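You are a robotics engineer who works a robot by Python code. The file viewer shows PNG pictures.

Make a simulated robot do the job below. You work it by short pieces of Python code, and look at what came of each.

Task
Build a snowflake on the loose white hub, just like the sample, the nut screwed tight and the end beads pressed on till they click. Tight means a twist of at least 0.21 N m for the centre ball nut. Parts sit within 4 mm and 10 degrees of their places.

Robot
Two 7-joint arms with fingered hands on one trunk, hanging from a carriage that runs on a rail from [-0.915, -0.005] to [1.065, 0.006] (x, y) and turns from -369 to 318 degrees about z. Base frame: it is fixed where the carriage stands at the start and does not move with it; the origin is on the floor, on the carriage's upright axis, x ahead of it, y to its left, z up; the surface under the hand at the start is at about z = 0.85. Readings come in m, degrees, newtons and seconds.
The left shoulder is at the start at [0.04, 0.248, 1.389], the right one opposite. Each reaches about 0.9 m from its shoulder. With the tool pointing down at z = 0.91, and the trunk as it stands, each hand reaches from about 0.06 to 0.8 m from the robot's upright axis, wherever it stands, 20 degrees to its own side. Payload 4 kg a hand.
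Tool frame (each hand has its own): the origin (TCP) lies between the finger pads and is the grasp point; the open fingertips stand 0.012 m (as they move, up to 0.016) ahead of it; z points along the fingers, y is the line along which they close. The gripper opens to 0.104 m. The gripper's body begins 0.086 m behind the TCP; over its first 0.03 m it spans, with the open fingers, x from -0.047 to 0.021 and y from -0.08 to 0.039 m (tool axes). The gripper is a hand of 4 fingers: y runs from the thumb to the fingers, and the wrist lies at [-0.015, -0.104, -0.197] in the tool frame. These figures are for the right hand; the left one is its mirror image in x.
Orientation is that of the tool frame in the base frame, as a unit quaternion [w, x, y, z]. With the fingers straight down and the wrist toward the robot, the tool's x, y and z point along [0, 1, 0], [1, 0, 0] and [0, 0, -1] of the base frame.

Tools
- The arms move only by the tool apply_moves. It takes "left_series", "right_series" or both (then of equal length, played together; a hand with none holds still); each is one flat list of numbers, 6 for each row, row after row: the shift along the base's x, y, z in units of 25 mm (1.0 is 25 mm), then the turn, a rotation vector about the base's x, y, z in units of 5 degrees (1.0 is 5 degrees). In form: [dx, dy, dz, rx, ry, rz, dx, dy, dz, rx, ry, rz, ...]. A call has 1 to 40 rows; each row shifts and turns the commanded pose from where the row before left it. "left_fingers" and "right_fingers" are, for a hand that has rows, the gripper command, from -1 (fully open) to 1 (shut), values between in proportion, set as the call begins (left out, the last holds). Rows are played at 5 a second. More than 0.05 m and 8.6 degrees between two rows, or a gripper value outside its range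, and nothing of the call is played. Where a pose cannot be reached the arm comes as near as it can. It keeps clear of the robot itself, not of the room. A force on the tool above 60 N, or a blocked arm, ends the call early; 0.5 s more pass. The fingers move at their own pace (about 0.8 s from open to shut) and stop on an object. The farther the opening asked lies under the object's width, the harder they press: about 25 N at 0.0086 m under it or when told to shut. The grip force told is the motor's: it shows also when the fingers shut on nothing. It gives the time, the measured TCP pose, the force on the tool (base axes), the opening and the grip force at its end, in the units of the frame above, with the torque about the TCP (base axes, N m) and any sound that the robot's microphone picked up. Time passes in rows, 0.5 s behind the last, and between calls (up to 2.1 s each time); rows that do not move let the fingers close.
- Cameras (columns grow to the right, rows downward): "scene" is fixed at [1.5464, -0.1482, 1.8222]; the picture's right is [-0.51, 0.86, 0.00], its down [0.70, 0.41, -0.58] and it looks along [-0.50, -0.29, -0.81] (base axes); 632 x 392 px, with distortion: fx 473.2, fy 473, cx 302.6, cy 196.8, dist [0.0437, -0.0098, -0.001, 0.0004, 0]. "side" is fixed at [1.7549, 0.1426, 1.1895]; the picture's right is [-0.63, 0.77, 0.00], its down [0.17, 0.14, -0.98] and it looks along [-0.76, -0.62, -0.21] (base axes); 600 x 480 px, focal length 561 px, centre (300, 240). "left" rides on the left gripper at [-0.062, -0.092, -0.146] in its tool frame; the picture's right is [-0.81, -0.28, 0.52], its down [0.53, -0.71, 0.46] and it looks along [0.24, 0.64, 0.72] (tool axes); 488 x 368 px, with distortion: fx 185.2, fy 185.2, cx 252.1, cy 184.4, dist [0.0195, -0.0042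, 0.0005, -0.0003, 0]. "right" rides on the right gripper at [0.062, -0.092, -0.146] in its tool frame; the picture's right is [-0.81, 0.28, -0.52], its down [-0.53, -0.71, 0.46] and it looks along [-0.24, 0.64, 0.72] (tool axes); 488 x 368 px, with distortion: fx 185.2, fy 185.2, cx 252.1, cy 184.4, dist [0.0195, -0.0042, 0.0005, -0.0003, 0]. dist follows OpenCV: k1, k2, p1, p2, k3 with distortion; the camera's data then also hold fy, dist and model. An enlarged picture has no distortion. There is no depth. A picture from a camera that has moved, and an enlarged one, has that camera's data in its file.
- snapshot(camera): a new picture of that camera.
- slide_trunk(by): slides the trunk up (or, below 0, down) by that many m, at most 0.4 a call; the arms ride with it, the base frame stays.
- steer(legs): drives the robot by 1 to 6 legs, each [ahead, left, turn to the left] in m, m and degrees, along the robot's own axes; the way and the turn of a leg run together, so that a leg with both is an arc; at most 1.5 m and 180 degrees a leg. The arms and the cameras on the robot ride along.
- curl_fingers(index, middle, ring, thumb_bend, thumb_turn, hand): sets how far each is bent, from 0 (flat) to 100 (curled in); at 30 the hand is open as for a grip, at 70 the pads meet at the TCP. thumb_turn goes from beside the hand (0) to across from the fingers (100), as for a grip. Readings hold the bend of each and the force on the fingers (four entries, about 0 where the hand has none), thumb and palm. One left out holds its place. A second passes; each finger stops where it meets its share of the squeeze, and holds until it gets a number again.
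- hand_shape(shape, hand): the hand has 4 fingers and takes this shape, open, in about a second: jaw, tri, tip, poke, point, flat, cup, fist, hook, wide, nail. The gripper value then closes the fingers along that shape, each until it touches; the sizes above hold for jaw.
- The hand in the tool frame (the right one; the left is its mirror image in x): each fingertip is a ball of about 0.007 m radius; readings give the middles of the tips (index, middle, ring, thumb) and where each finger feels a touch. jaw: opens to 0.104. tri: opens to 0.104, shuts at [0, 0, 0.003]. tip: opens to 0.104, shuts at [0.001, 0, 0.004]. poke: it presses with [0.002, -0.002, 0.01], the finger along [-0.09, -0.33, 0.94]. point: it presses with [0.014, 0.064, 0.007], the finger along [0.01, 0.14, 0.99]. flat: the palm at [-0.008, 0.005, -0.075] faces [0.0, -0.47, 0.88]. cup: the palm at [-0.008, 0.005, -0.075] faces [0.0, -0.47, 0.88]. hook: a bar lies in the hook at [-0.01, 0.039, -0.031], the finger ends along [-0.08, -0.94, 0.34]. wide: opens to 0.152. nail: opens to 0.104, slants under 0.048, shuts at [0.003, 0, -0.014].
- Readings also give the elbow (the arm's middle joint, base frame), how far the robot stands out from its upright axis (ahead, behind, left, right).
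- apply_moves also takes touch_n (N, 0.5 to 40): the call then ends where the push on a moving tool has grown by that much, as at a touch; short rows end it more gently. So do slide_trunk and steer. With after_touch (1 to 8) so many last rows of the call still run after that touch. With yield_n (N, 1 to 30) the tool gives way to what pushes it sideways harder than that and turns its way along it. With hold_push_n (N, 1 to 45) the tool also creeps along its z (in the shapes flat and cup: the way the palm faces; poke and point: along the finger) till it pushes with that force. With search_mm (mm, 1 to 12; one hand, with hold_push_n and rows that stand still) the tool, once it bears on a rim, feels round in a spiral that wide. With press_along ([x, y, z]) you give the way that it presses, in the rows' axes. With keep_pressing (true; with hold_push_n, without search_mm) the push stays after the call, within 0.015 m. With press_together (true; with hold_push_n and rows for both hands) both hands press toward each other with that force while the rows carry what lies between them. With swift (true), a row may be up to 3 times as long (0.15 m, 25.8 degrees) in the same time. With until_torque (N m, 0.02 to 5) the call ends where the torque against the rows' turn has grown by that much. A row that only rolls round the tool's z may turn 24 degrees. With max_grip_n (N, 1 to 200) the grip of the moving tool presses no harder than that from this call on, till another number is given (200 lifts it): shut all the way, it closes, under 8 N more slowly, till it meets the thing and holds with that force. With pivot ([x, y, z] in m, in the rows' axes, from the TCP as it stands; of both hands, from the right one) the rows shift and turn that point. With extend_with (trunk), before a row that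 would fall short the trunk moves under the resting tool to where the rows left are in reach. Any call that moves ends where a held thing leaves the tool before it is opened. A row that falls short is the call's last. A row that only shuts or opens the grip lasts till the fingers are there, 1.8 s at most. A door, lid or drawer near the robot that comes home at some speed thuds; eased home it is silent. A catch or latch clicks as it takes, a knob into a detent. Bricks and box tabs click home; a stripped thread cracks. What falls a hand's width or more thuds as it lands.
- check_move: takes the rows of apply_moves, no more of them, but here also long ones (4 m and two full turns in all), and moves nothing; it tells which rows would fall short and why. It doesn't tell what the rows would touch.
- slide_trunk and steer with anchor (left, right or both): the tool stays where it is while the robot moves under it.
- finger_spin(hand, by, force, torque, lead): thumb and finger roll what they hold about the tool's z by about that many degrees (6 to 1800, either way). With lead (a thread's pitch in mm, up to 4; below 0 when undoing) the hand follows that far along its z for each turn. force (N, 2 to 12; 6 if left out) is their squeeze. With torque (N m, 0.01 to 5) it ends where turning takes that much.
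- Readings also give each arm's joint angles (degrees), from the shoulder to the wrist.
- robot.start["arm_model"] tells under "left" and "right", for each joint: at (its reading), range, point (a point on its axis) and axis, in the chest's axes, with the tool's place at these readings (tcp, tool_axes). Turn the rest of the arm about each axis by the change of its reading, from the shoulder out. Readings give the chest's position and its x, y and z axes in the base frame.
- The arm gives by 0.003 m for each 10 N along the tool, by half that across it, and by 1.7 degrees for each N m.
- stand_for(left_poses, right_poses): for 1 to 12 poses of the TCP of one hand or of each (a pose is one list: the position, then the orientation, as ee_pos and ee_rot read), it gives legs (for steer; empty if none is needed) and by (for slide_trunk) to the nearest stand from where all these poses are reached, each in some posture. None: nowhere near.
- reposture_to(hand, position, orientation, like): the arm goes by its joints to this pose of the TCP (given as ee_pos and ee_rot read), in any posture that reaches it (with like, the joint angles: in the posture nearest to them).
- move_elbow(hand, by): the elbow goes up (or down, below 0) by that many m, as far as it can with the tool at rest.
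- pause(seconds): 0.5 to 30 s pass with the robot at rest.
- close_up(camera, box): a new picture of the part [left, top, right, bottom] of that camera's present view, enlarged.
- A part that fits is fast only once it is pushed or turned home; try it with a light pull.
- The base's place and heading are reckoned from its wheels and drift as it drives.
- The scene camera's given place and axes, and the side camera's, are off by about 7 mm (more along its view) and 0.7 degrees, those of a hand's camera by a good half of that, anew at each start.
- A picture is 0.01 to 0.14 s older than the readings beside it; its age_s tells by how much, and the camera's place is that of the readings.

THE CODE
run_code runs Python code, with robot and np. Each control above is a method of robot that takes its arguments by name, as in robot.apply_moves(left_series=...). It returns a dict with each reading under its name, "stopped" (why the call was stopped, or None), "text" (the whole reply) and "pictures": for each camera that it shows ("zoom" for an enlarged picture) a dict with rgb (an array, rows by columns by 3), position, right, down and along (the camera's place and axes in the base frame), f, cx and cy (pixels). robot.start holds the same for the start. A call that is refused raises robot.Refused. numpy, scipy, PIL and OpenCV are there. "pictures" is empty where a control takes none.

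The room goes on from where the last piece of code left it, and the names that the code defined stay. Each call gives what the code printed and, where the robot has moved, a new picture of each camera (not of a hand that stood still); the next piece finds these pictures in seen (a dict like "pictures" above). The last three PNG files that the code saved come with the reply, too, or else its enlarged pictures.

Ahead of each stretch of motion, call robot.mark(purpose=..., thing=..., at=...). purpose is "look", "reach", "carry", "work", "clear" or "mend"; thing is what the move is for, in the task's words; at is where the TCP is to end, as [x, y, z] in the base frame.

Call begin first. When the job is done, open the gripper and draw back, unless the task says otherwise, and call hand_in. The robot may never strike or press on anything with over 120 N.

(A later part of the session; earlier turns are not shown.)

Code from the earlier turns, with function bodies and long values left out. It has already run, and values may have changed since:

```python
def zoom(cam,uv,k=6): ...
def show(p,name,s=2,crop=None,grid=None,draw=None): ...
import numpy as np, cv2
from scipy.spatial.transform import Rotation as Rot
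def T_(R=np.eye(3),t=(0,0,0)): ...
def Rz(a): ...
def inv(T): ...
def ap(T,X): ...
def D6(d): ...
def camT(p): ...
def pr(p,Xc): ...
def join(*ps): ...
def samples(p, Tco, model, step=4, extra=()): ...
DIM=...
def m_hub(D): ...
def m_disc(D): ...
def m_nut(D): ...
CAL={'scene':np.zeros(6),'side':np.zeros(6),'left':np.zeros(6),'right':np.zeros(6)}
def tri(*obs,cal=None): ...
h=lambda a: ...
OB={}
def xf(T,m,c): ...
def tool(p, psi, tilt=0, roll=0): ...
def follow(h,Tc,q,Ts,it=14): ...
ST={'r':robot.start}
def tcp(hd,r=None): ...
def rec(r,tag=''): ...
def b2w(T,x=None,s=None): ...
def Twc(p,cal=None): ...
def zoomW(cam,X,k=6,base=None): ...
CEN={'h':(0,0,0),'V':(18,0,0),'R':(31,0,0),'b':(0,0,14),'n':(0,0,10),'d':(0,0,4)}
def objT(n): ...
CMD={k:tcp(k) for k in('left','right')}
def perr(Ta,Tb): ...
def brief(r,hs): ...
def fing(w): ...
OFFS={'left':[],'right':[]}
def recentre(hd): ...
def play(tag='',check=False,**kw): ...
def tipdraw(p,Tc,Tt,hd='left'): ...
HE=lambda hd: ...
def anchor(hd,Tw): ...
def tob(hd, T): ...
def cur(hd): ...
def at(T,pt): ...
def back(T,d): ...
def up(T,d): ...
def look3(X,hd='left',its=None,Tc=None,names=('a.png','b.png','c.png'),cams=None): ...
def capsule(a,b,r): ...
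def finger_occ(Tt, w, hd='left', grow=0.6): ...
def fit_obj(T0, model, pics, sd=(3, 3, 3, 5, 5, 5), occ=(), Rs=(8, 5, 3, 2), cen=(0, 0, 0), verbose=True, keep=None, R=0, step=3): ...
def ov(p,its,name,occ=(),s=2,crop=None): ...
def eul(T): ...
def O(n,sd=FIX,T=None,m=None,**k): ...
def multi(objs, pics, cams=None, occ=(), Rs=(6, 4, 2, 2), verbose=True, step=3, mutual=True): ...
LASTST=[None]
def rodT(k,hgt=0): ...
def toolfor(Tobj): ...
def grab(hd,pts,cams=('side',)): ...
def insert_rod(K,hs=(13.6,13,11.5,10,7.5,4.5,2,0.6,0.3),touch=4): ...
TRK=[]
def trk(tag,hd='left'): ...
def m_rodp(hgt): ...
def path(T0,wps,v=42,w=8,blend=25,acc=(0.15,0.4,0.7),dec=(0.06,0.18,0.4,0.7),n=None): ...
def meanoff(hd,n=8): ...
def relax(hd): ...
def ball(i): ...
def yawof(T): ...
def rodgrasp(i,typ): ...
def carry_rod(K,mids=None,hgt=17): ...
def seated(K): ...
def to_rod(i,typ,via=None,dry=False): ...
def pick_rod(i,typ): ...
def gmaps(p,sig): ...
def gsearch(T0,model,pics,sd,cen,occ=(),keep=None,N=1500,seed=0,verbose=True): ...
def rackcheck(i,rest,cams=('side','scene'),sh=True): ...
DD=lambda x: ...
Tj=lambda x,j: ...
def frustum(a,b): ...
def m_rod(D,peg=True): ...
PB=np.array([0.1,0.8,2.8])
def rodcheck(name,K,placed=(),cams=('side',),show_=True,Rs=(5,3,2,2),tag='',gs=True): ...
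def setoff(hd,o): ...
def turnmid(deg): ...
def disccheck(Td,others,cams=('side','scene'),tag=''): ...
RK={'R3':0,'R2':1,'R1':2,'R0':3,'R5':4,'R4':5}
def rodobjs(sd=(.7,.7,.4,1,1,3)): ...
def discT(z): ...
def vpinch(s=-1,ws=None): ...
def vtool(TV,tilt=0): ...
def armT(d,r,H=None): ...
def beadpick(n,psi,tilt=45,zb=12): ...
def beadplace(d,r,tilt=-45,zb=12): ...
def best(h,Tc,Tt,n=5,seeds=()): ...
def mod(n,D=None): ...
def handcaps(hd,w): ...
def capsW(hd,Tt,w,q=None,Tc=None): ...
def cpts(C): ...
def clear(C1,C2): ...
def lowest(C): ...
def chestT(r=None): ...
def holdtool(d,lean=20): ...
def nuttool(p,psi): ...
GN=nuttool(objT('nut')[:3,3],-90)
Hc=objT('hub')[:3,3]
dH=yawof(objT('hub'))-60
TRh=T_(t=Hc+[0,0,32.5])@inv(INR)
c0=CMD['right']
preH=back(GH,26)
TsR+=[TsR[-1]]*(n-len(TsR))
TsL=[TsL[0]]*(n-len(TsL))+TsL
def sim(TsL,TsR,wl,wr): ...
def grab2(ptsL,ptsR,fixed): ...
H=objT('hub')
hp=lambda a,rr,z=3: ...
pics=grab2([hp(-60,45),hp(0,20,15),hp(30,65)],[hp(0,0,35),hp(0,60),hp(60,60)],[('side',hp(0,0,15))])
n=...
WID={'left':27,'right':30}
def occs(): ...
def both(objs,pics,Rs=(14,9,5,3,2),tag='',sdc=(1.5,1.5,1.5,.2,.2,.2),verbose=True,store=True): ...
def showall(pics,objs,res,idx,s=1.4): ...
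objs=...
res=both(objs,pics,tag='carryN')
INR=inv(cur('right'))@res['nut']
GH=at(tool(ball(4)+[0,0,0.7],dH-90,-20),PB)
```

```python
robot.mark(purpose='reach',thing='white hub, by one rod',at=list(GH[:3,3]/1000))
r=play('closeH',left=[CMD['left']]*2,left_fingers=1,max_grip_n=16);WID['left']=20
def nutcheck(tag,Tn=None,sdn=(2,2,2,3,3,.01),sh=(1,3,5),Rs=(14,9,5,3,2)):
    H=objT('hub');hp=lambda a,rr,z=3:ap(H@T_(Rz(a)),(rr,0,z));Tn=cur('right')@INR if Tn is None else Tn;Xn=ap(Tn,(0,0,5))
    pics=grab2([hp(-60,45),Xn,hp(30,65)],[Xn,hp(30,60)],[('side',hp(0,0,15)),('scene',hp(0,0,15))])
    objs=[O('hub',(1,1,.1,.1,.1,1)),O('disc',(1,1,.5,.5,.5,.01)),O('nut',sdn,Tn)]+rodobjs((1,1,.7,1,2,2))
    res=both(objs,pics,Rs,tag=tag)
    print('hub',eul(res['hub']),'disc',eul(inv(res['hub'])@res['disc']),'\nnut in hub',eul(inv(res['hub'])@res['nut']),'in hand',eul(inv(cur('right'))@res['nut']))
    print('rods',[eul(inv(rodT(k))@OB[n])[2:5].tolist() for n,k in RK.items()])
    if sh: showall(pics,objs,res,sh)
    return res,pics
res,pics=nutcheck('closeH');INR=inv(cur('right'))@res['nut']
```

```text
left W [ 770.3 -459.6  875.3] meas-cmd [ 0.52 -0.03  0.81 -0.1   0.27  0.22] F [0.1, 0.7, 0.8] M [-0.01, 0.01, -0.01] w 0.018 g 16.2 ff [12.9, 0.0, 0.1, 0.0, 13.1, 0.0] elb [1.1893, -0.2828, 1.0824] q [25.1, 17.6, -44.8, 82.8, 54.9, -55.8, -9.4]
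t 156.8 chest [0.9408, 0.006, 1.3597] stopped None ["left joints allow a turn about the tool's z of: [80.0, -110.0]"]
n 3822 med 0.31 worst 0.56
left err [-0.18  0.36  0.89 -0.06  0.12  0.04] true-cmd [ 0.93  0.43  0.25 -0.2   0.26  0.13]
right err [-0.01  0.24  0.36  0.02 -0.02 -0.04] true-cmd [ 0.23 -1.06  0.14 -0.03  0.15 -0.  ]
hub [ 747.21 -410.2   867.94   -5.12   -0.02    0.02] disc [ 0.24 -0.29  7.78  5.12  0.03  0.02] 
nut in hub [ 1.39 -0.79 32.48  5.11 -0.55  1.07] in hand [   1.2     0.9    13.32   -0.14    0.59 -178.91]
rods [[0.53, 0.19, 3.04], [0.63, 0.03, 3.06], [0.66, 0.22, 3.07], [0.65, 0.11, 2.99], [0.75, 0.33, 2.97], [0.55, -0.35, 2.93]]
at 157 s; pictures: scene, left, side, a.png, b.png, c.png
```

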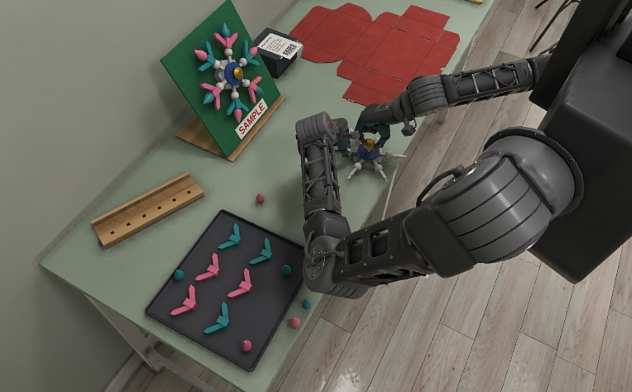

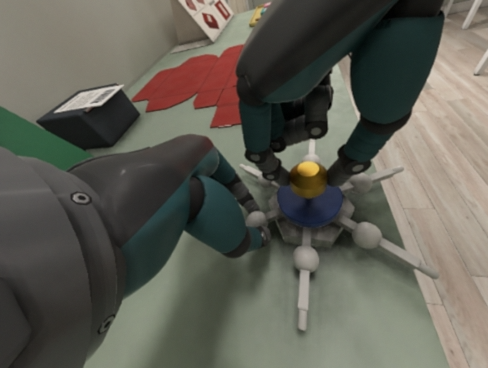

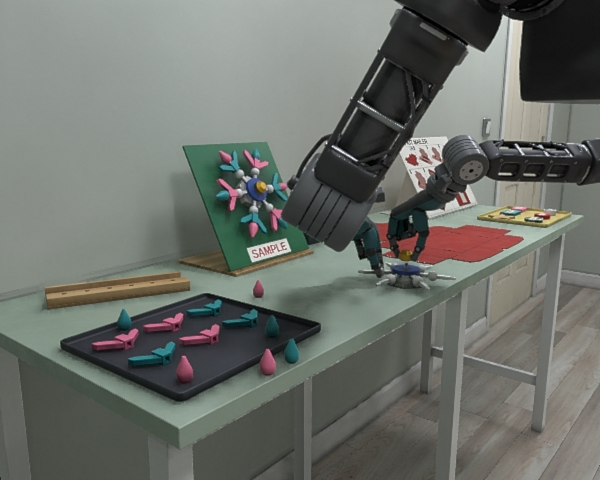

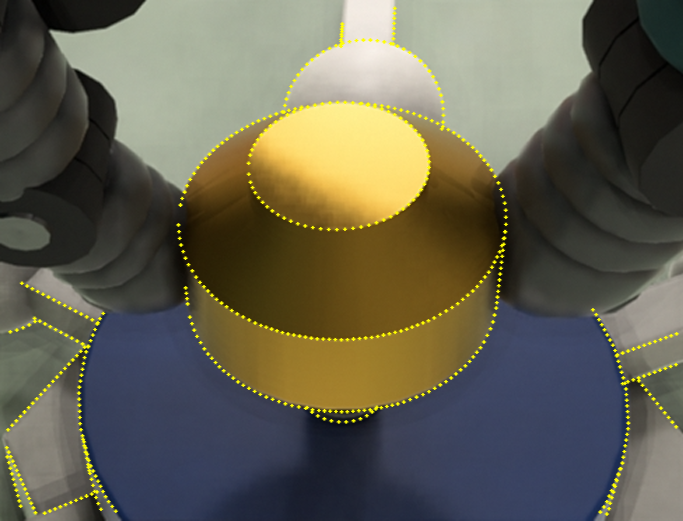

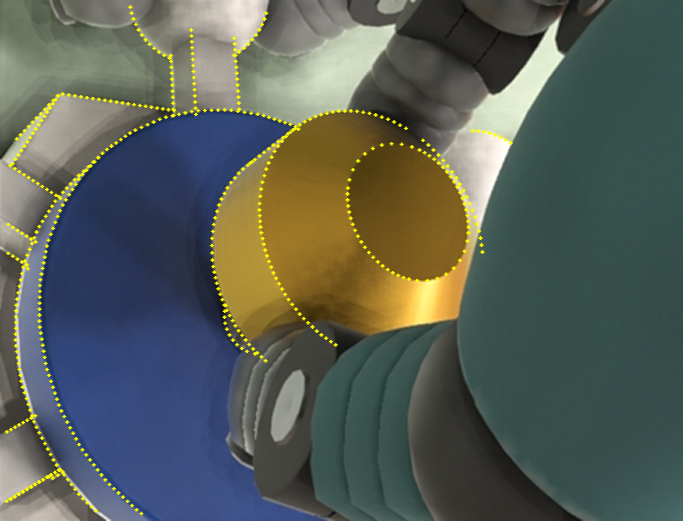

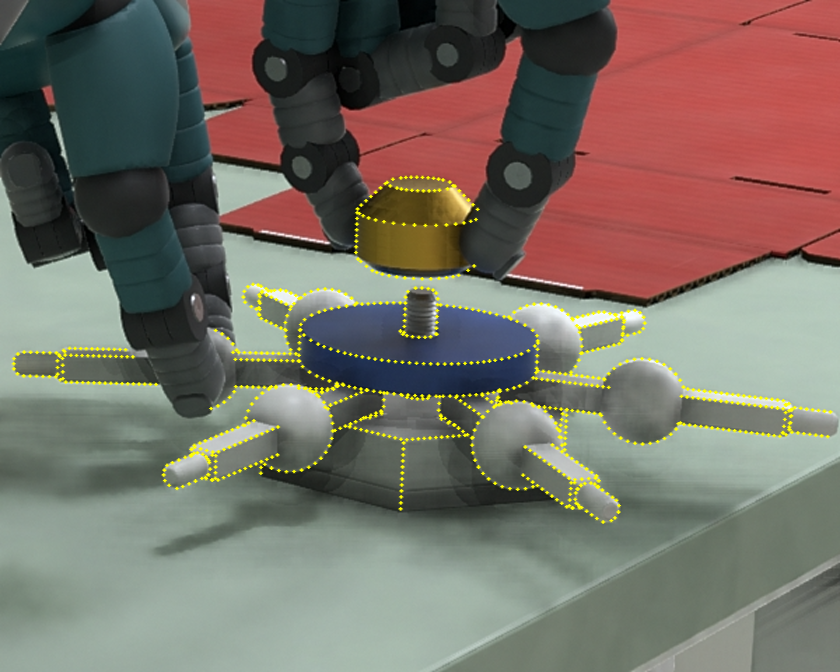

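```python
Tn=res['nut'].copy();Tn[:3,3]+=[-0.15,0,0];INR=inv(cur('right'))@Tn
def nutT(z): return T_(Rz(yawof(Tn)),objT('hub')[:3,3]+[0,0,z])
Ts=[tob('right',nutT(z)@inv(INR)) for z in(30,28.3,27.2,26.2,25.2,24.2,23.2,22.2,21.2,20.2,19.2,18.2)]
robot.mark(purpose='carry',thing='centre ball nut',at=list(Ts[-1][:3,3]/1000))
c0=CMD['right'].copy();off0=perr(cur('right'),b2w(c0))
r=play('setN',right=Ts,touch_n=3)
if r['stopped']: setoff('right',np.zeros(6))
res,pics=nutcheck('setN')
```

```text
right W [ 745.9 -407.7  899.1] meas-cmd [-0.21  0.31 -0.22  0.18 -0.2  -0.05] F [0.0, 0.2, 1.0] M [0.03, -0.01, 0.0] w 0.0259 g 11.9 ff [9.8, 0.0, 0.1, 0.1, 10.3, 0.1] elb [0.4888, -0.0404, 1.1182] q [28.7, 35.2, -67.1, 111.5, 9.4, -66.0, 54.5]
t 159.4 chest [0.9408, 0.006, 1.3597] stopped None ["right joints allow a turn about the tool's z of: [70.0, -220.0]"]
n 3902 med 0.29 worst 0.53
left err [ 0.04  0.16 -0.06 -0.11  0.04  0.06] true-cmd [ 0.97  0.59  0.19 -0.3   0.31  0.19]
right err [ 0.17  0.08  0.79 -0.02 -0.12  0.  ] true-cmd [ 0.4  -0.98  0.93 -0.05  0.03  0.  ]
hub [ 747.01 -409.21  867.94   -5.35   -0.03    0.05] disc [ 0.09 -0.4   7.89  5.35  0.28  0.1 ] 
nut in hub [-0.03 -0.05 18.8   5.33  0.38 -0.08] in hand [   0.61    0.05   13.5    -0.15    0.12 -178.93]
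rods [[0.57, 0.19, 3.0], [0.66, 0.0, 3.08], [0.69, 0.21, 3.01], [0.59, 0.08, 2.91], [0.57, 0.01, 2.71], [0.38, -1.47, 2.17]]
at 159 s; pictures: scene, right, side, a.png, b.png, c.png
```

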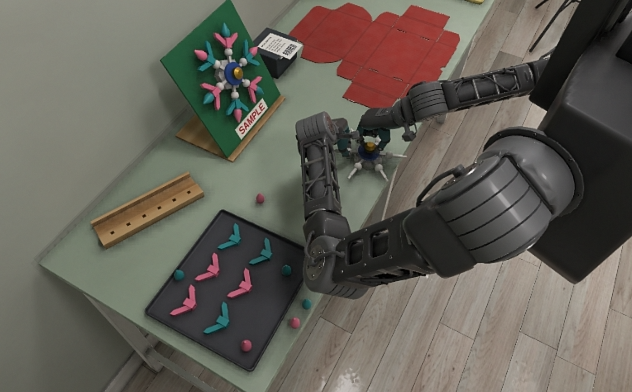

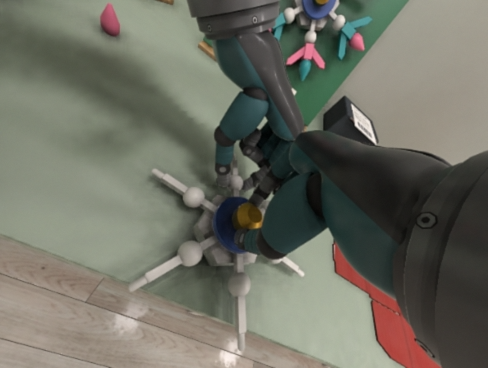

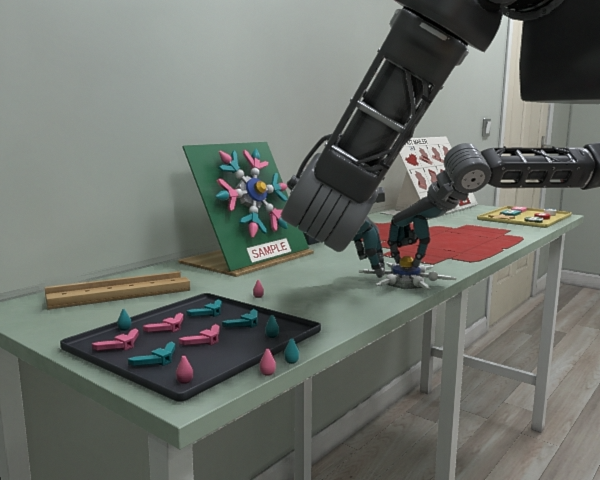

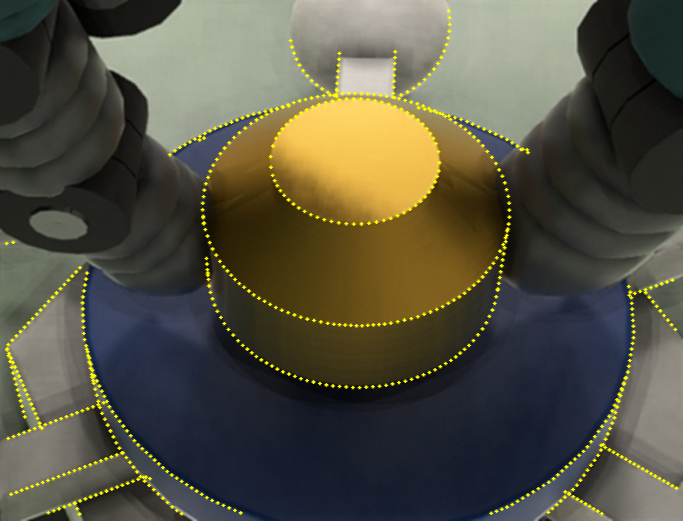

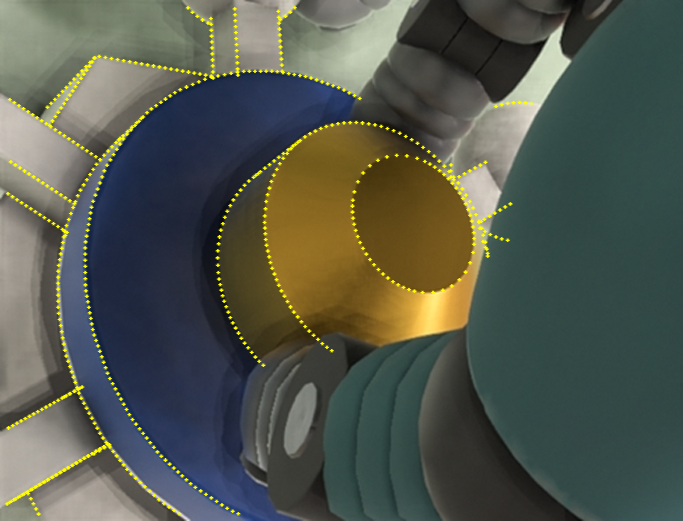

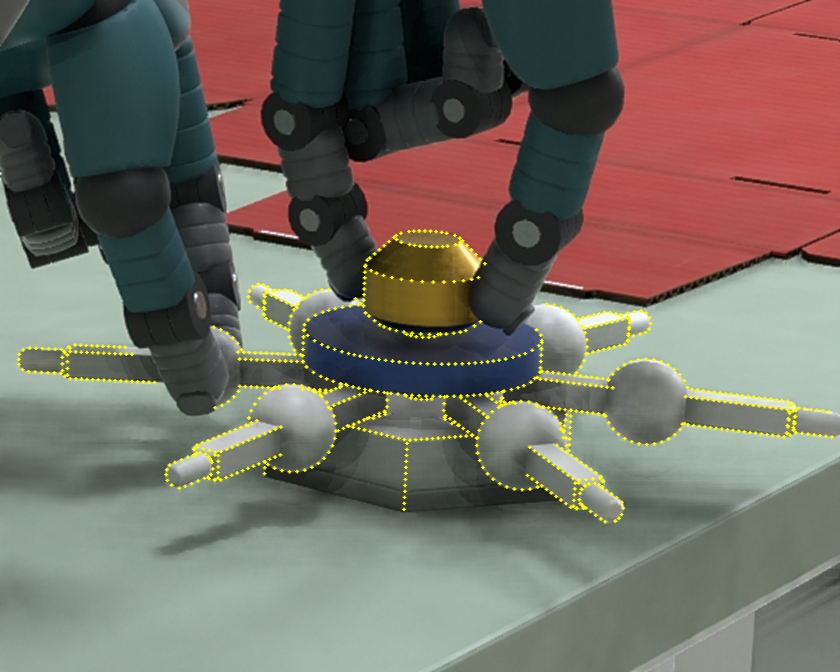

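```python
INR=inv(cur('right'))@res['nut']
robot.mark(purpose='work',thing='centre ball nut',at=list(up(CMD['right'],-1.2)[:3,3]/1000))
r=play('pressN',right=[up(CMD['right'],-d) for d in(0.6,1.2,1.2,1.2)],touch_n=3)
if r['stopped']: setoff('right',np.zeros(6))
res,pics=nutcheck('pressN',res['nut'],sh=(5,))
```

```text
right W [ 745.8 -408.1  899.1] meas-cmd [-0.31 -0.09  0.98  0.18 -0.2  -0.05] F [-0.3, 0.7, 1.2] M [0.03, 0.0, 0.04] w 0.0255 g 12.2 ff [9.9, 0.1, 0.1, 0.0, 10.7, 0.0] elb [0.4896, -0.042, 1.1189] q [28.7, 35.2, -67.0, 111.4, 9.5, -66.1, 54.5]
t 160.7 chest [0.9407, 0.006, 1.3597] stopped stopped in row 4 (right hand): the force on the tool changed by as much as was asked; the commanded pose now lies on the row's line, as far along as the tool got ["right joints allow a turn about the tool's z of: [70.0, -220.0]", "stopped in row 4 (right hand): the force on the tool changed by as much as was asked; the commanded pose now lies on the row's line, as far along as the tool got"]
n 3880 med 0.29 worst 0.55
left err [ 0.36 -0.31  0.17 -0.01 -0.07 -0.02] true-cmd [ 1.33  0.28  0.35 -0.31  0.24  0.17]
right err [ 0.59 -1.22  1.01 -0.17  0.07  0.02] true-cmd [ 0.59 -1.22  1.01 -0.17  0.07  0.02]
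hub [ 746.78 -409.47  867.96   -4.95   -0.06    0.06] disc [ 0.08 -0.38  7.88  4.95  0.3   0.13] 
nut in hub [-0.08 -0.07 18.76  4.94  0.35 -0.15] in hand [   0.39    0.01   13.38   -0.18    0.02 -179.05]
rods [[0.58, 0.15, 3.04], [0.72, 0.0, 3.22], [0.7, 0.22, 3.02], [0.57, 0.01, 2.84], [0.59, -0.04, 2.7], [0.46, -1.0, 2.05]]
at 161 s; pictures: scene, side, a.png
```

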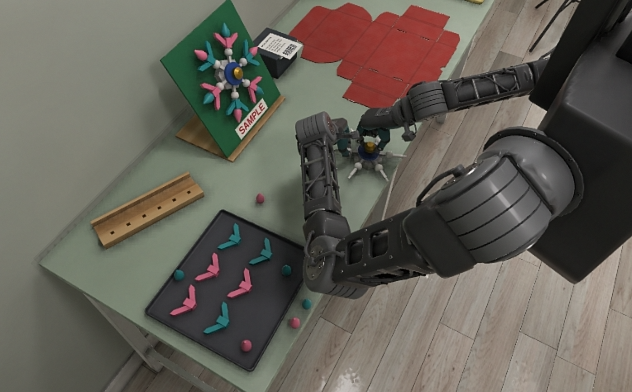

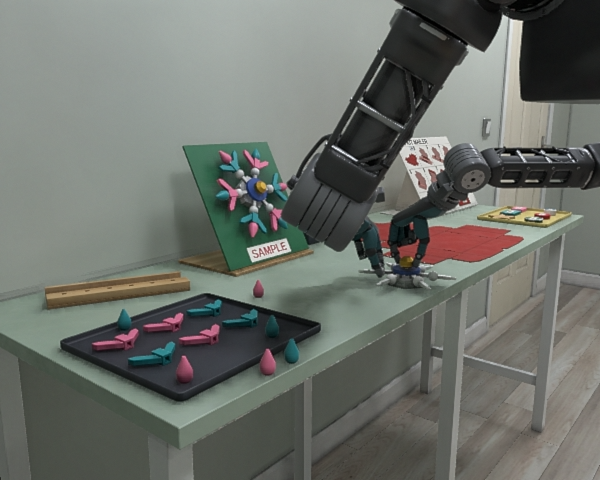

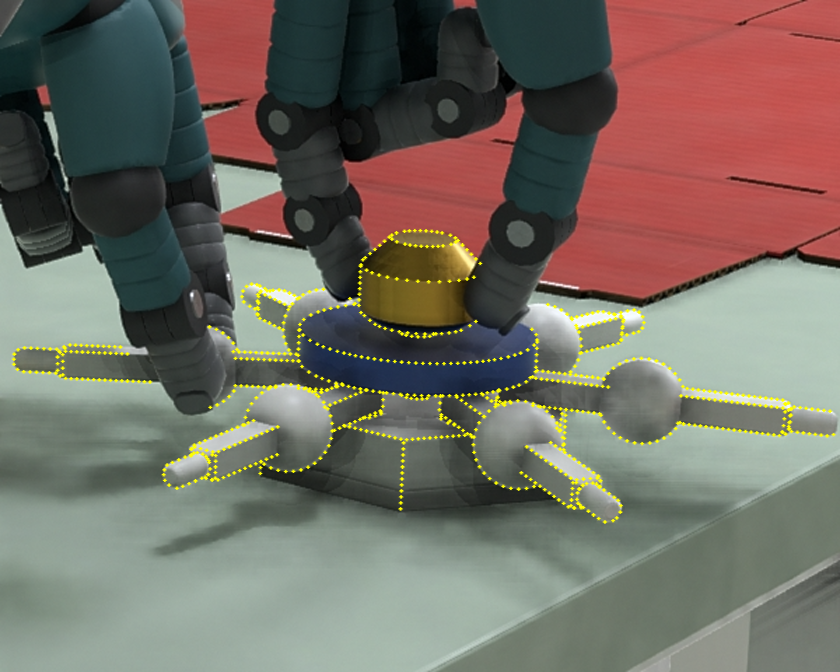

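```python
robot.mark(purpose='work',thing='centre ball nut',at=list(up(CMD['right'],-2.5)[:3,3]/1000))
r=rec(robot.finger_spin(hand='right',by=720,force=6,lead=1.25,torque=0.15),'spin1')
brief(r,['right','left']);print({k:v for k,v in r.items() if not k.startswith(('left_','right_')) and k not in('text','pictures')})
CMD['right']=tcp('right');OFFS['right']=[np.zeros(6)];setoff('right',np.zeros(6));WID['right']=34
res,pics=nutcheck('spin1',up(res['nut'],-2),sh=(1,5))
```

```text
right W [ 746.1 -408.4  896.9] meas-cmd [ 0.3 -0.3 -2.2  0.   0.   0. ] F [0.2, -0.6, -1.0] M [-0.02, 0.04, 0.03] w 0.0286 g 0.1 ff [0.1, 0.0, 0.0, 0.0, 0.0, 0.1] elb [0.4899, -0.0396, 1.1205] q [28.5, 35.0, -67.1, 111.0, 9.2, -65.7, 54.6]
left W [ 770.4 -460.4  874.4] meas-cmd [ 0.62 -0.83 -0.09 -0.21  0.34  0.14] F [0.4, 0.4, 1.6] M [0.0, -0.04, -0.02] w 0.0168 g 16.1 ff [14.3, 0.0, 0.0, 0.0, 14.4, 0.0] elb [1.1893, -0.2828, 1.0824] q [25.1, 17.6, -44.7, 82.8, 54.9, -55.9, -9.4]
t 196.7 chest [0.9407, 0.006, 1.3597] stopped None ['fingers rolled: 720.0', 'strokes: 18']
{'stopped': None, 't': 196.7, 'trunk travel left (down, up)': [-0.481, 0.282], 'robot x, y, heading': [0.9367, 0.0089, -108.4], 'stands out': [0.564, 0.094, 0.407, 0.486], 'chest position': [0.9407, 0.006, 1.3597], 'chest axes': [[-0.3136, -0.9496, 0.0], [0.9496, -0.3136, 0.0], [0.0, 0.0, 1.0]], 'fingers rolled': 720.0, 'strokes': 18}
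n 3893 med 0.33 worst 0.73
left err [-0.55  0.19  0.42 -0.04 -0.03 -0.  ] true-cmd [ 0.78  0.46  0.77 -0.35  0.2   0.17]
right err [ 0.35 -1.08  0.53 -0.25  0.01  0.07] true-cmd [ 0.35 -1.08  0.53 -0.25  0.01  0.07]
hub [ 746.14 -409.42  868.     -5.7    -0.05    0.12] disc [ 0.01 -0.49  7.66  5.7   0.27  0.11] 
nut in hub [ 0.02 -0.2  15.89  5.68  0.59  0.48] in hand [  -0.23   -0.06   13.54   -0.14   -0.28 -178.28]
rods [[0.37, 0.43, 1.68], [0.53, -0.27, 0.44], [0.61, -0.28, -0.56], [0.08, 0.77, -0.36], [0.25, 0.17, 1.23], [0.34, 1.62, 2.67]]
at 197 s; pictures: scene, right, side, a.png, b.png
```

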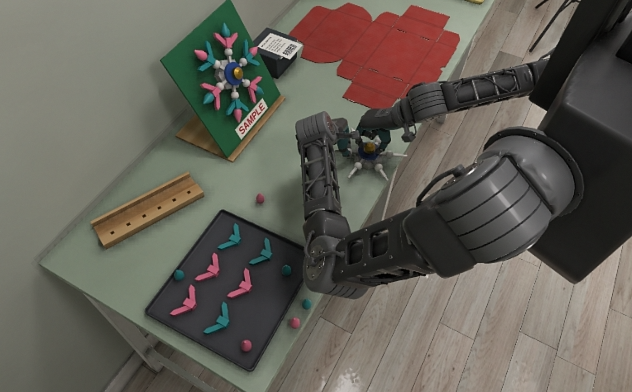

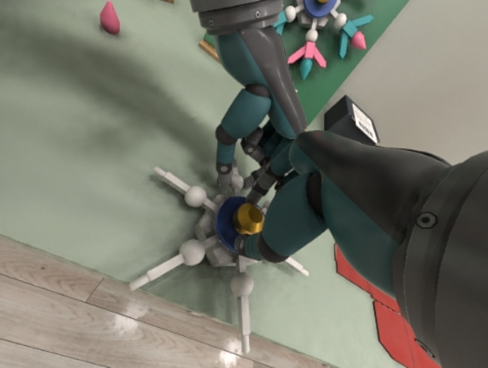

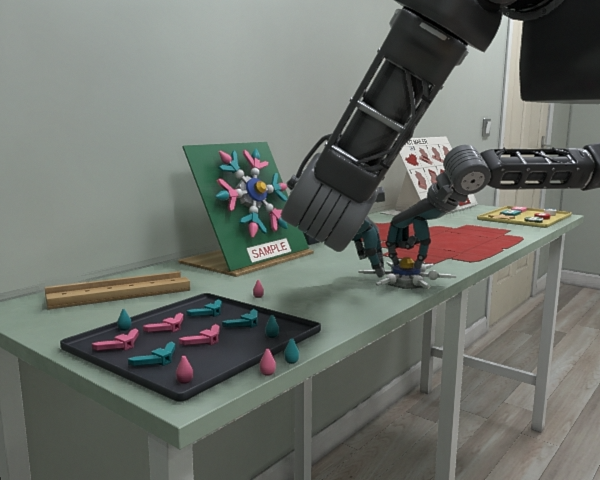

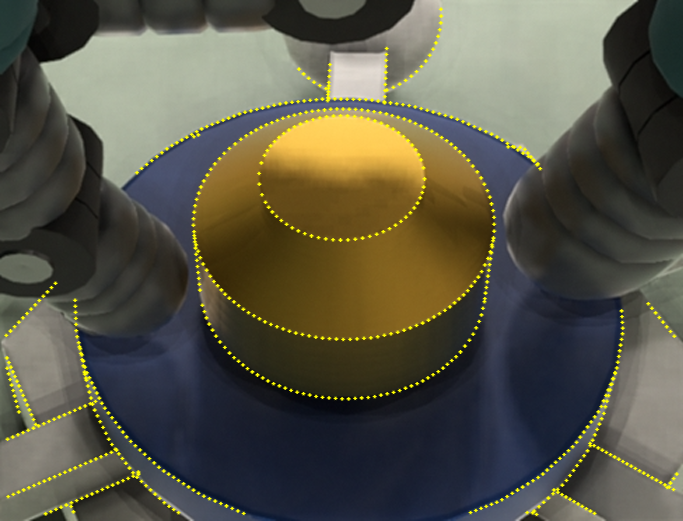

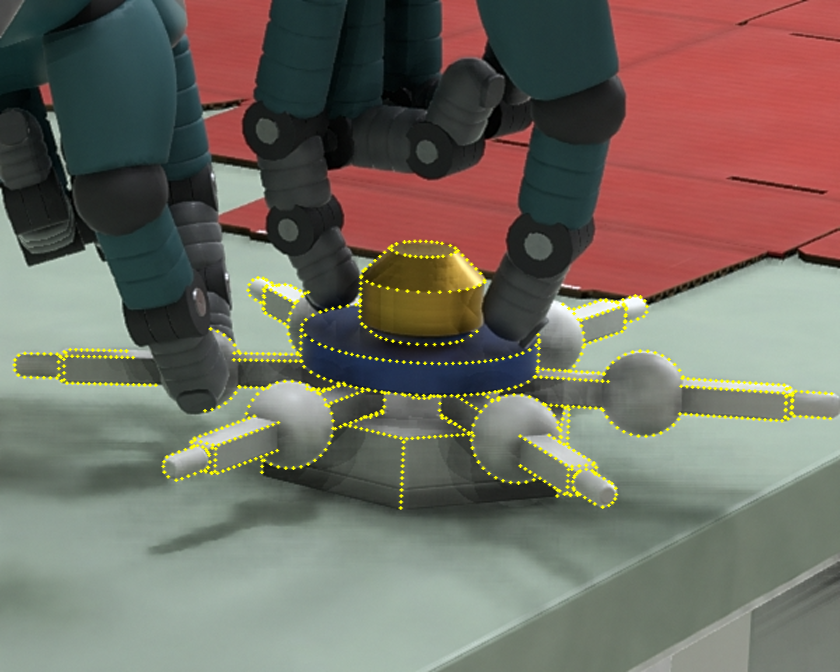

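```python
robot.mark(purpose='work',thing='centre ball nut',at=list(CMD['right'][:3,3]/1000))
r=play('levelH',left=[up(CMD['left'],1.3)])
r=rec(robot.finger_spin(hand='right',by=360,force=10,lead=1.25,torque=0.28),'spin2')
brief(r,['right','left']);print(r['text'][-600:])
CMD['right']=tcp('right');OFFS['right']=[np.zeros(6)];setoff('right',np.array([.35,-1,.5,-.2,0,0]))
res,pics=nutcheck('spin2',up(res['nut'],-0.5),sh=(1,5))
```

```text
left W [ 771.  -458.9  875.7] meas-cmd [ 1.22  0.67 -0.09 -0.1   0.27  0.22] F [0.1, 0.6, -0.9] M [0.0, 0.0, -0.01] w 0.0168 g 15.7 ff [13.9, 0.0, 0.1, 0.1, 13.6, 0.0] elb [1.1893, -0.2828, 1.0824] q [25.1, 17.6, -44.7, 83.0, 54.8, -56.0, -9.2]
t 197.6 chest [0.9407, 0.0061, 1.3597] stopped None ["left joints allow a turn about the tool's z of: [80.0, -110.0]"]
right W [ 745.7 -409.9  896.3] meas-cmd [-0.4  -1.5  -0.6  -0.11  0.    0.  ] F [0.1, 0.5, -0.5] M [0.0, 0.03, 0.0] w 0.0001 g 10.5 ff [0.0, 0.0, 0.0, 0.0, 0.0, 0.0] elb [0.4912, -0.0407, 1.1151] q [28.4, 35.0, -67.0, 111.0, 9.2, -65.6, 54.4]
left W [ 769.8 -461.9  880.5] meas-cmd [ 0.02 -2.33  4.71 -0.52  0.53  0.1 ] F [0.9, -0.4, 11.1] M [-0.01, -0.03, -0.07] w 0.0079 g 16.4 ff [13.1, 0.0, 0.1, 0.0, 20.0, 0.0] elb [1.1902, -0.2827, 1.0837] q [25.3, 17.7, -44.6, 83.4, 54.9, -56.2, -9.1]
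t 222.3 chest [0.9407, 0.0056, 1.3598] stopped the jaws are shut, and hold nothing ['fingers rolled: 248.0', 'strokes: 7', 'stopped: the jaws are shut, and hold nothing']
0.0, 0.0, 0.0, 0.0, 0.0]
right_fingertips: [[0.0033, -0.0008, 0.0032], [-0.0079, -0.0039, -0.0468], [-0.0242, -0.0071, -0.0566], [-0.0073, -0.0036, 0.0021]]
right_joint angles: [28.4, 35.0, -67.0, 111.0, 9.2, -65.6, 54.4]
right_elbow: [0.4912, -0.0407, 1.1151]
trunk travel left (down, up): [-0.481, 0.282]
robot x, y, heading: [0.9367, 0.0089, -108.4]
stands out: [0.567, 0.094, 0.408, 0.485]
chest position: [0.9407, 0.0056, 1.3598]
chest axes: [[-0.3136, -0.9496, 0.0005], [0.9496, -0.3136, 0.0002], [0.0, 0.0005, 1.0]]
fingers rolled: 248.0
strokes: 7
stopped: the jaws are shut, and hold nothing
n 985 med 1.03 worst 1.19
left err [ 0.28  0.42  0.05 -0.   -0.02 -0.03] true-cmd [ 1.06  0.89  0.82 -0.35  0.19  0.14]
right err [-0.06 -0.77 -0.3  -0.04 -0.01  0.03] true-cmd [ 0.29 -1.77  0.2  -0.24 -0.01  0.03]
hub [ 747.84 -409.62  867.98   -4.99   -0.05    0.11] disc [-1.46 -0.99  7.6   4.99  0.21  0.08] 
nut in hub [-1.15  1.61 15.38  4.75 -3.17  6.47] in hand [   0.9    -3.97   13.03    0.14    3.46 -172.19]
rods [[0.22, -2.19, 2.01], [1.85, -0.72, 1.89], [-0.87, -0.4, -2.41], [0.68, 3.65, 0.27], [1.25, 1.83, 3.3], [-1.29, 0.78, -0.34]]
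at 224 s; pictures: scene, right, left, side, a.png, b.png
```

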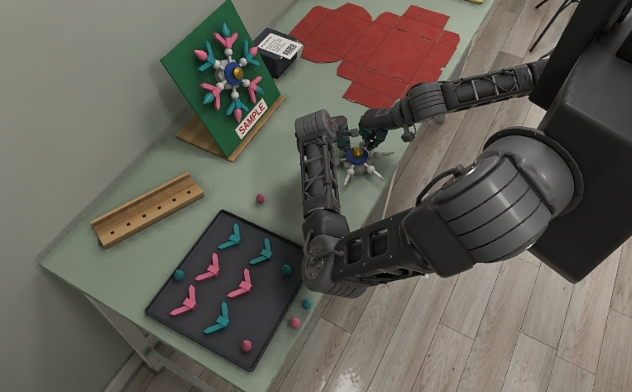

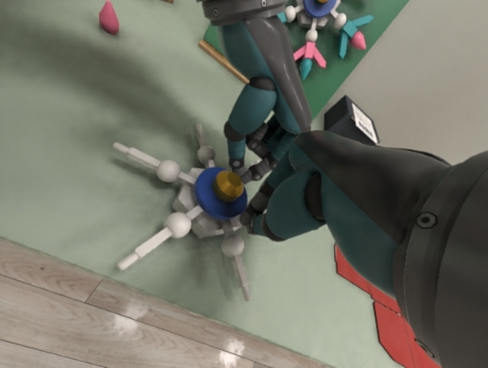

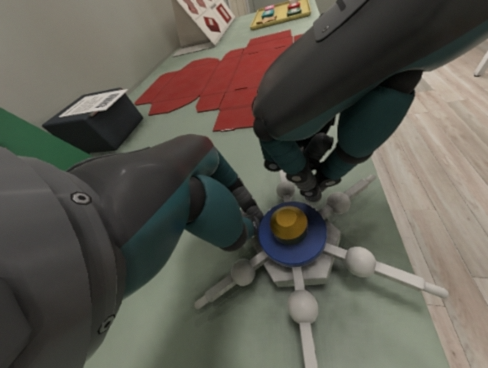

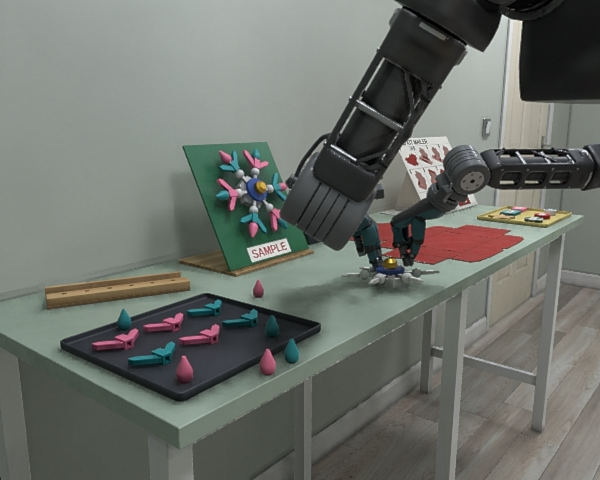

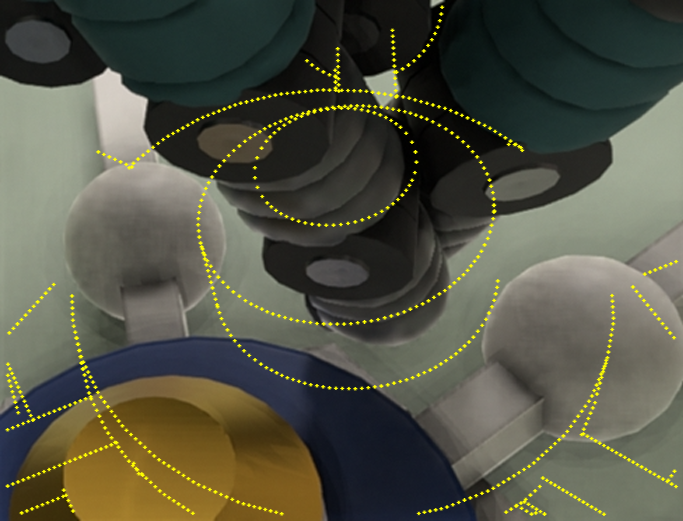

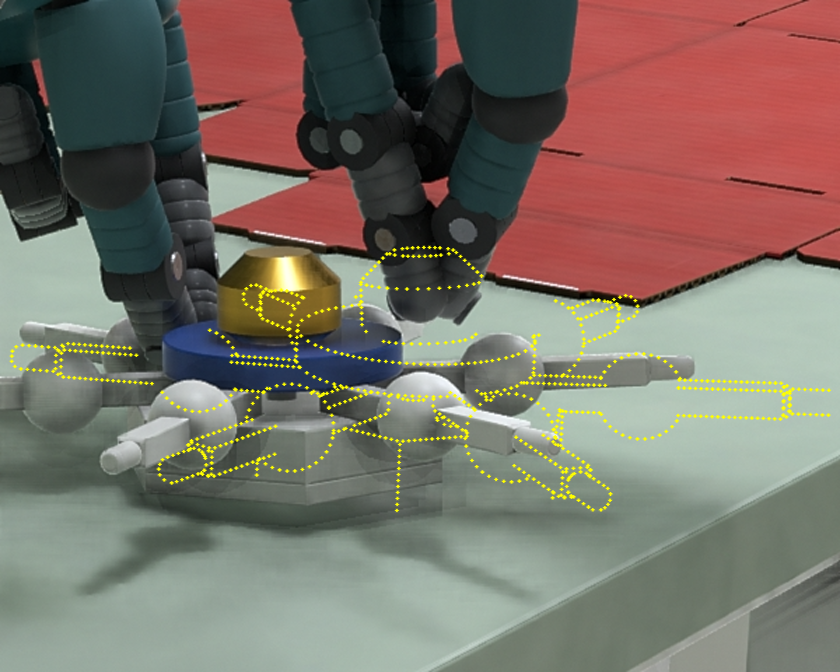

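```python
print(ST['r']['left_fingertips'],ST['r']['left_bend'])
pa=zoom('side',(385,268),5);pb=zoom('right',(215,190),2.6);pc=zoom('left',(275,245),2.6);pd=zoom('scene',(355,158),6)
show(pa,'a.png',2);show(pb,'b.png',2);show(pc,'c.png',2);
```

```text
[[-0.0019, 0.0039, 0.0027], [0.0077, -0.0019, -0.0589], [0.0246, -0.0035, -0.0666], [0.0037, -0.0012, -0.0009]] [71.0, 100.0, 100.0, 69.0, 100.0]
at 227 s; pictures: a.png, b.png, c.png
```

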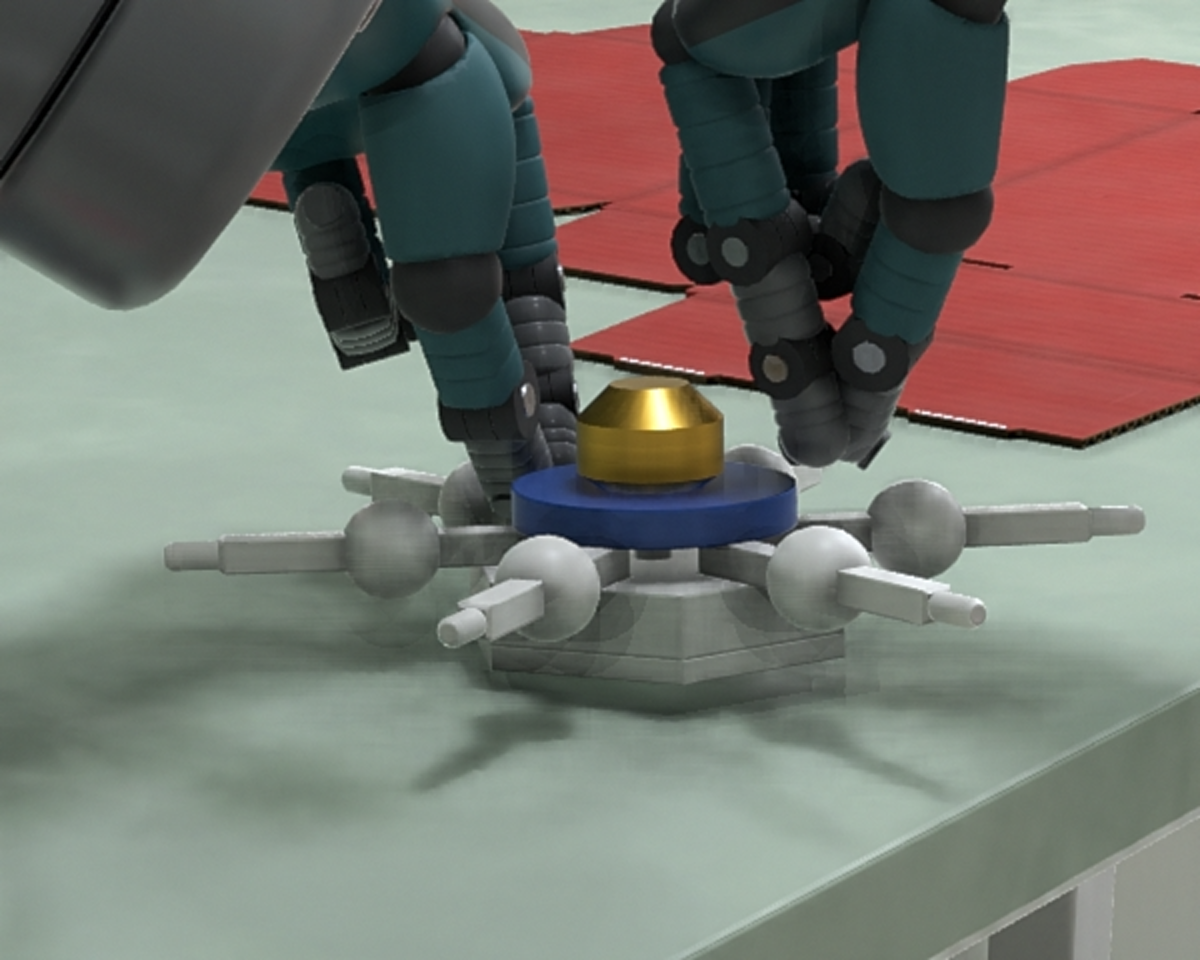

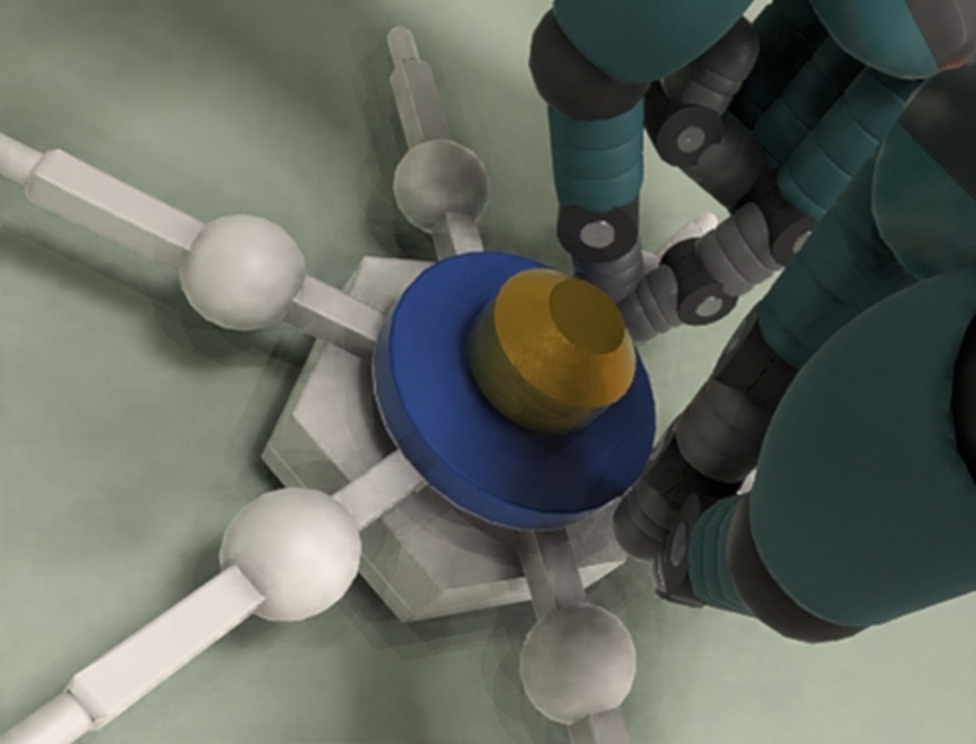

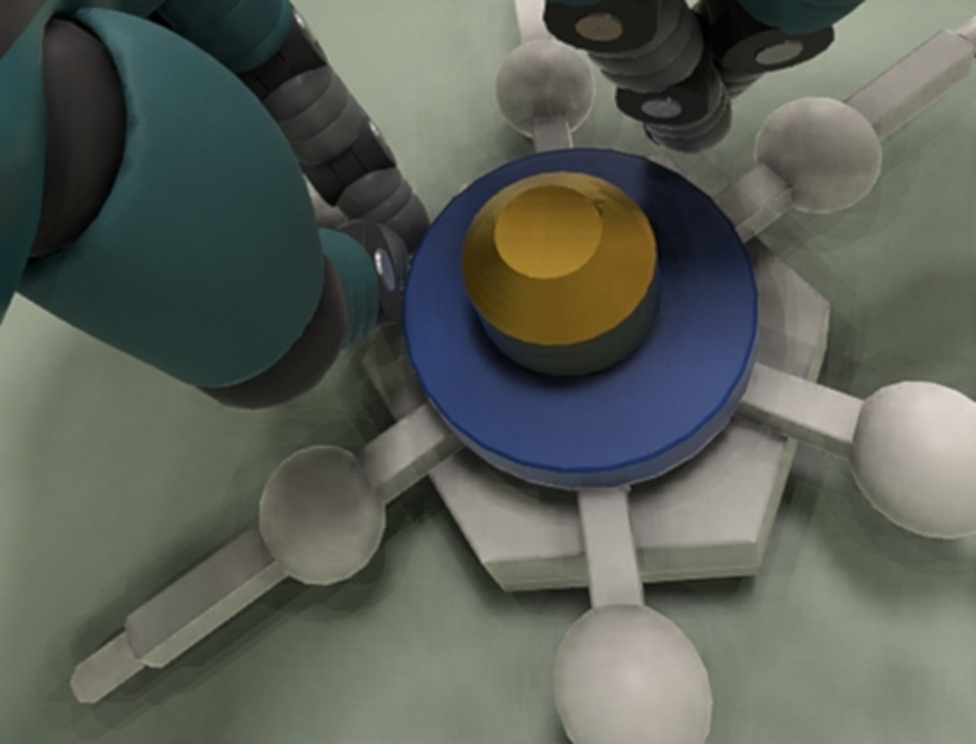

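```python
TRK[:]=TRK[:-2]
setoff('right',np.array([.35,-1,.5,-.2,0,0]));anchor('left',b2w(tcp('left')))
def m_core(zr=3.6,zd=7.2,zn=15.3,yaws=None):
    def f(c):
        ps=[m_hub({**DIM,'sh':22})(c)]
        for k in range(6): ps.append(xf(T_(Rz(60*k))@T_(Rz(0 if yaws is None else yaws[k]),(DIM['hr'],0,zr)),m_rod(DIM,False),c))
        return join(*ps,xf(T_(t=(0,0,zd)),m_disc(DIM),c),xf(T_(t=(0,0,zn)),m_nut(DIM),c))
    return f
for p in(pb,pc): p['Twc']=b2w(camT(p))@D6(CAL[p['cam']])
top=tri((pa,h((651,384))),(pb,h((586,315))),(pc,h((548,232))))[0]
B=[tri((pa,h(a)),(pb,h(b)),(pc,h(c)))[0] for a,b,c in[((391,549),(441,186),(322,515)),((546,587),(242,272),(632,682)),((820,579),(290,555),(930,458)),((917,528),(578,663),(819,155))]]
print(top,B)
M=np.array([[0,0,36.3]]+[[53.8*np.cos(a),53.8*np.sin(a),3.6] for a in np.radians([0,60,120,180])]);W=np.array([top]+B)
R,_=Rot.align_vectors(W-W.mean(0),M-M.mean(0));R=R.as_matrix();TA=T_(R,W.mean(0)-R@M.mean(0));print(eul(TA))
CEN['A']=(0,0,0);WID.update(left=4,right=0)
objs=[O('A',(2,2,2,2,2,2),TA,m_core())];pics=[pa,pb,pc,pd]
res=both(objs,pics,tag='slip');print(eul(res['A']));showall(pics,objs,res,(0,1,2),1.6)
print('left tips in hub frame',ap(inv(res['A'])@cur('left'),np.array(ST['r']['left_fingertips'])[[0,3]]*1000),'right',ap(inv(res['A'])@cur('right'),np.array(ST['r']['right_fingertips'])[[0,3]]*1000))
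```

```text
[ 778.84   -430.7119  907.1082] [array([ 813.6451, -469.3543,  872.3789]), array([ 832.6022, -420.2137,  877.734 ]), array([ 799.7083, -378.059 ,  880.0897]), array([ 746.4741, -385.7182,  877.837 ])]
[ 780.05 -427.39  871.34  -51.42    2.85    4.92]
n 2993 med 0.44 worst 0.52
left err [ 0.08  0.24  1.31 -0.02 -0.01 -0.08] true-cmd [ 0.12 -2.09  6.01 -0.54  0.51  0.02]
right err [ 0.08  0.51  0.41 -0.02  0.09 -0.  ] true-cmd [ 0.43 -0.49  0.91 -0.22  0.09 -0.  ]
[ 780.35 -427.74  871.13  -51.57    2.96    5.01]
left tips in hub frame [[ 16.0414 -31.5281  12.4281]
 [ 23.4553 -27.9153  13.9486]] right [[-34.5671 -11.1067  22.1408]
 [-43.4334 -17.5359  23.3504]]
at 227 s; pictures: a.png, b.png, c.png
```

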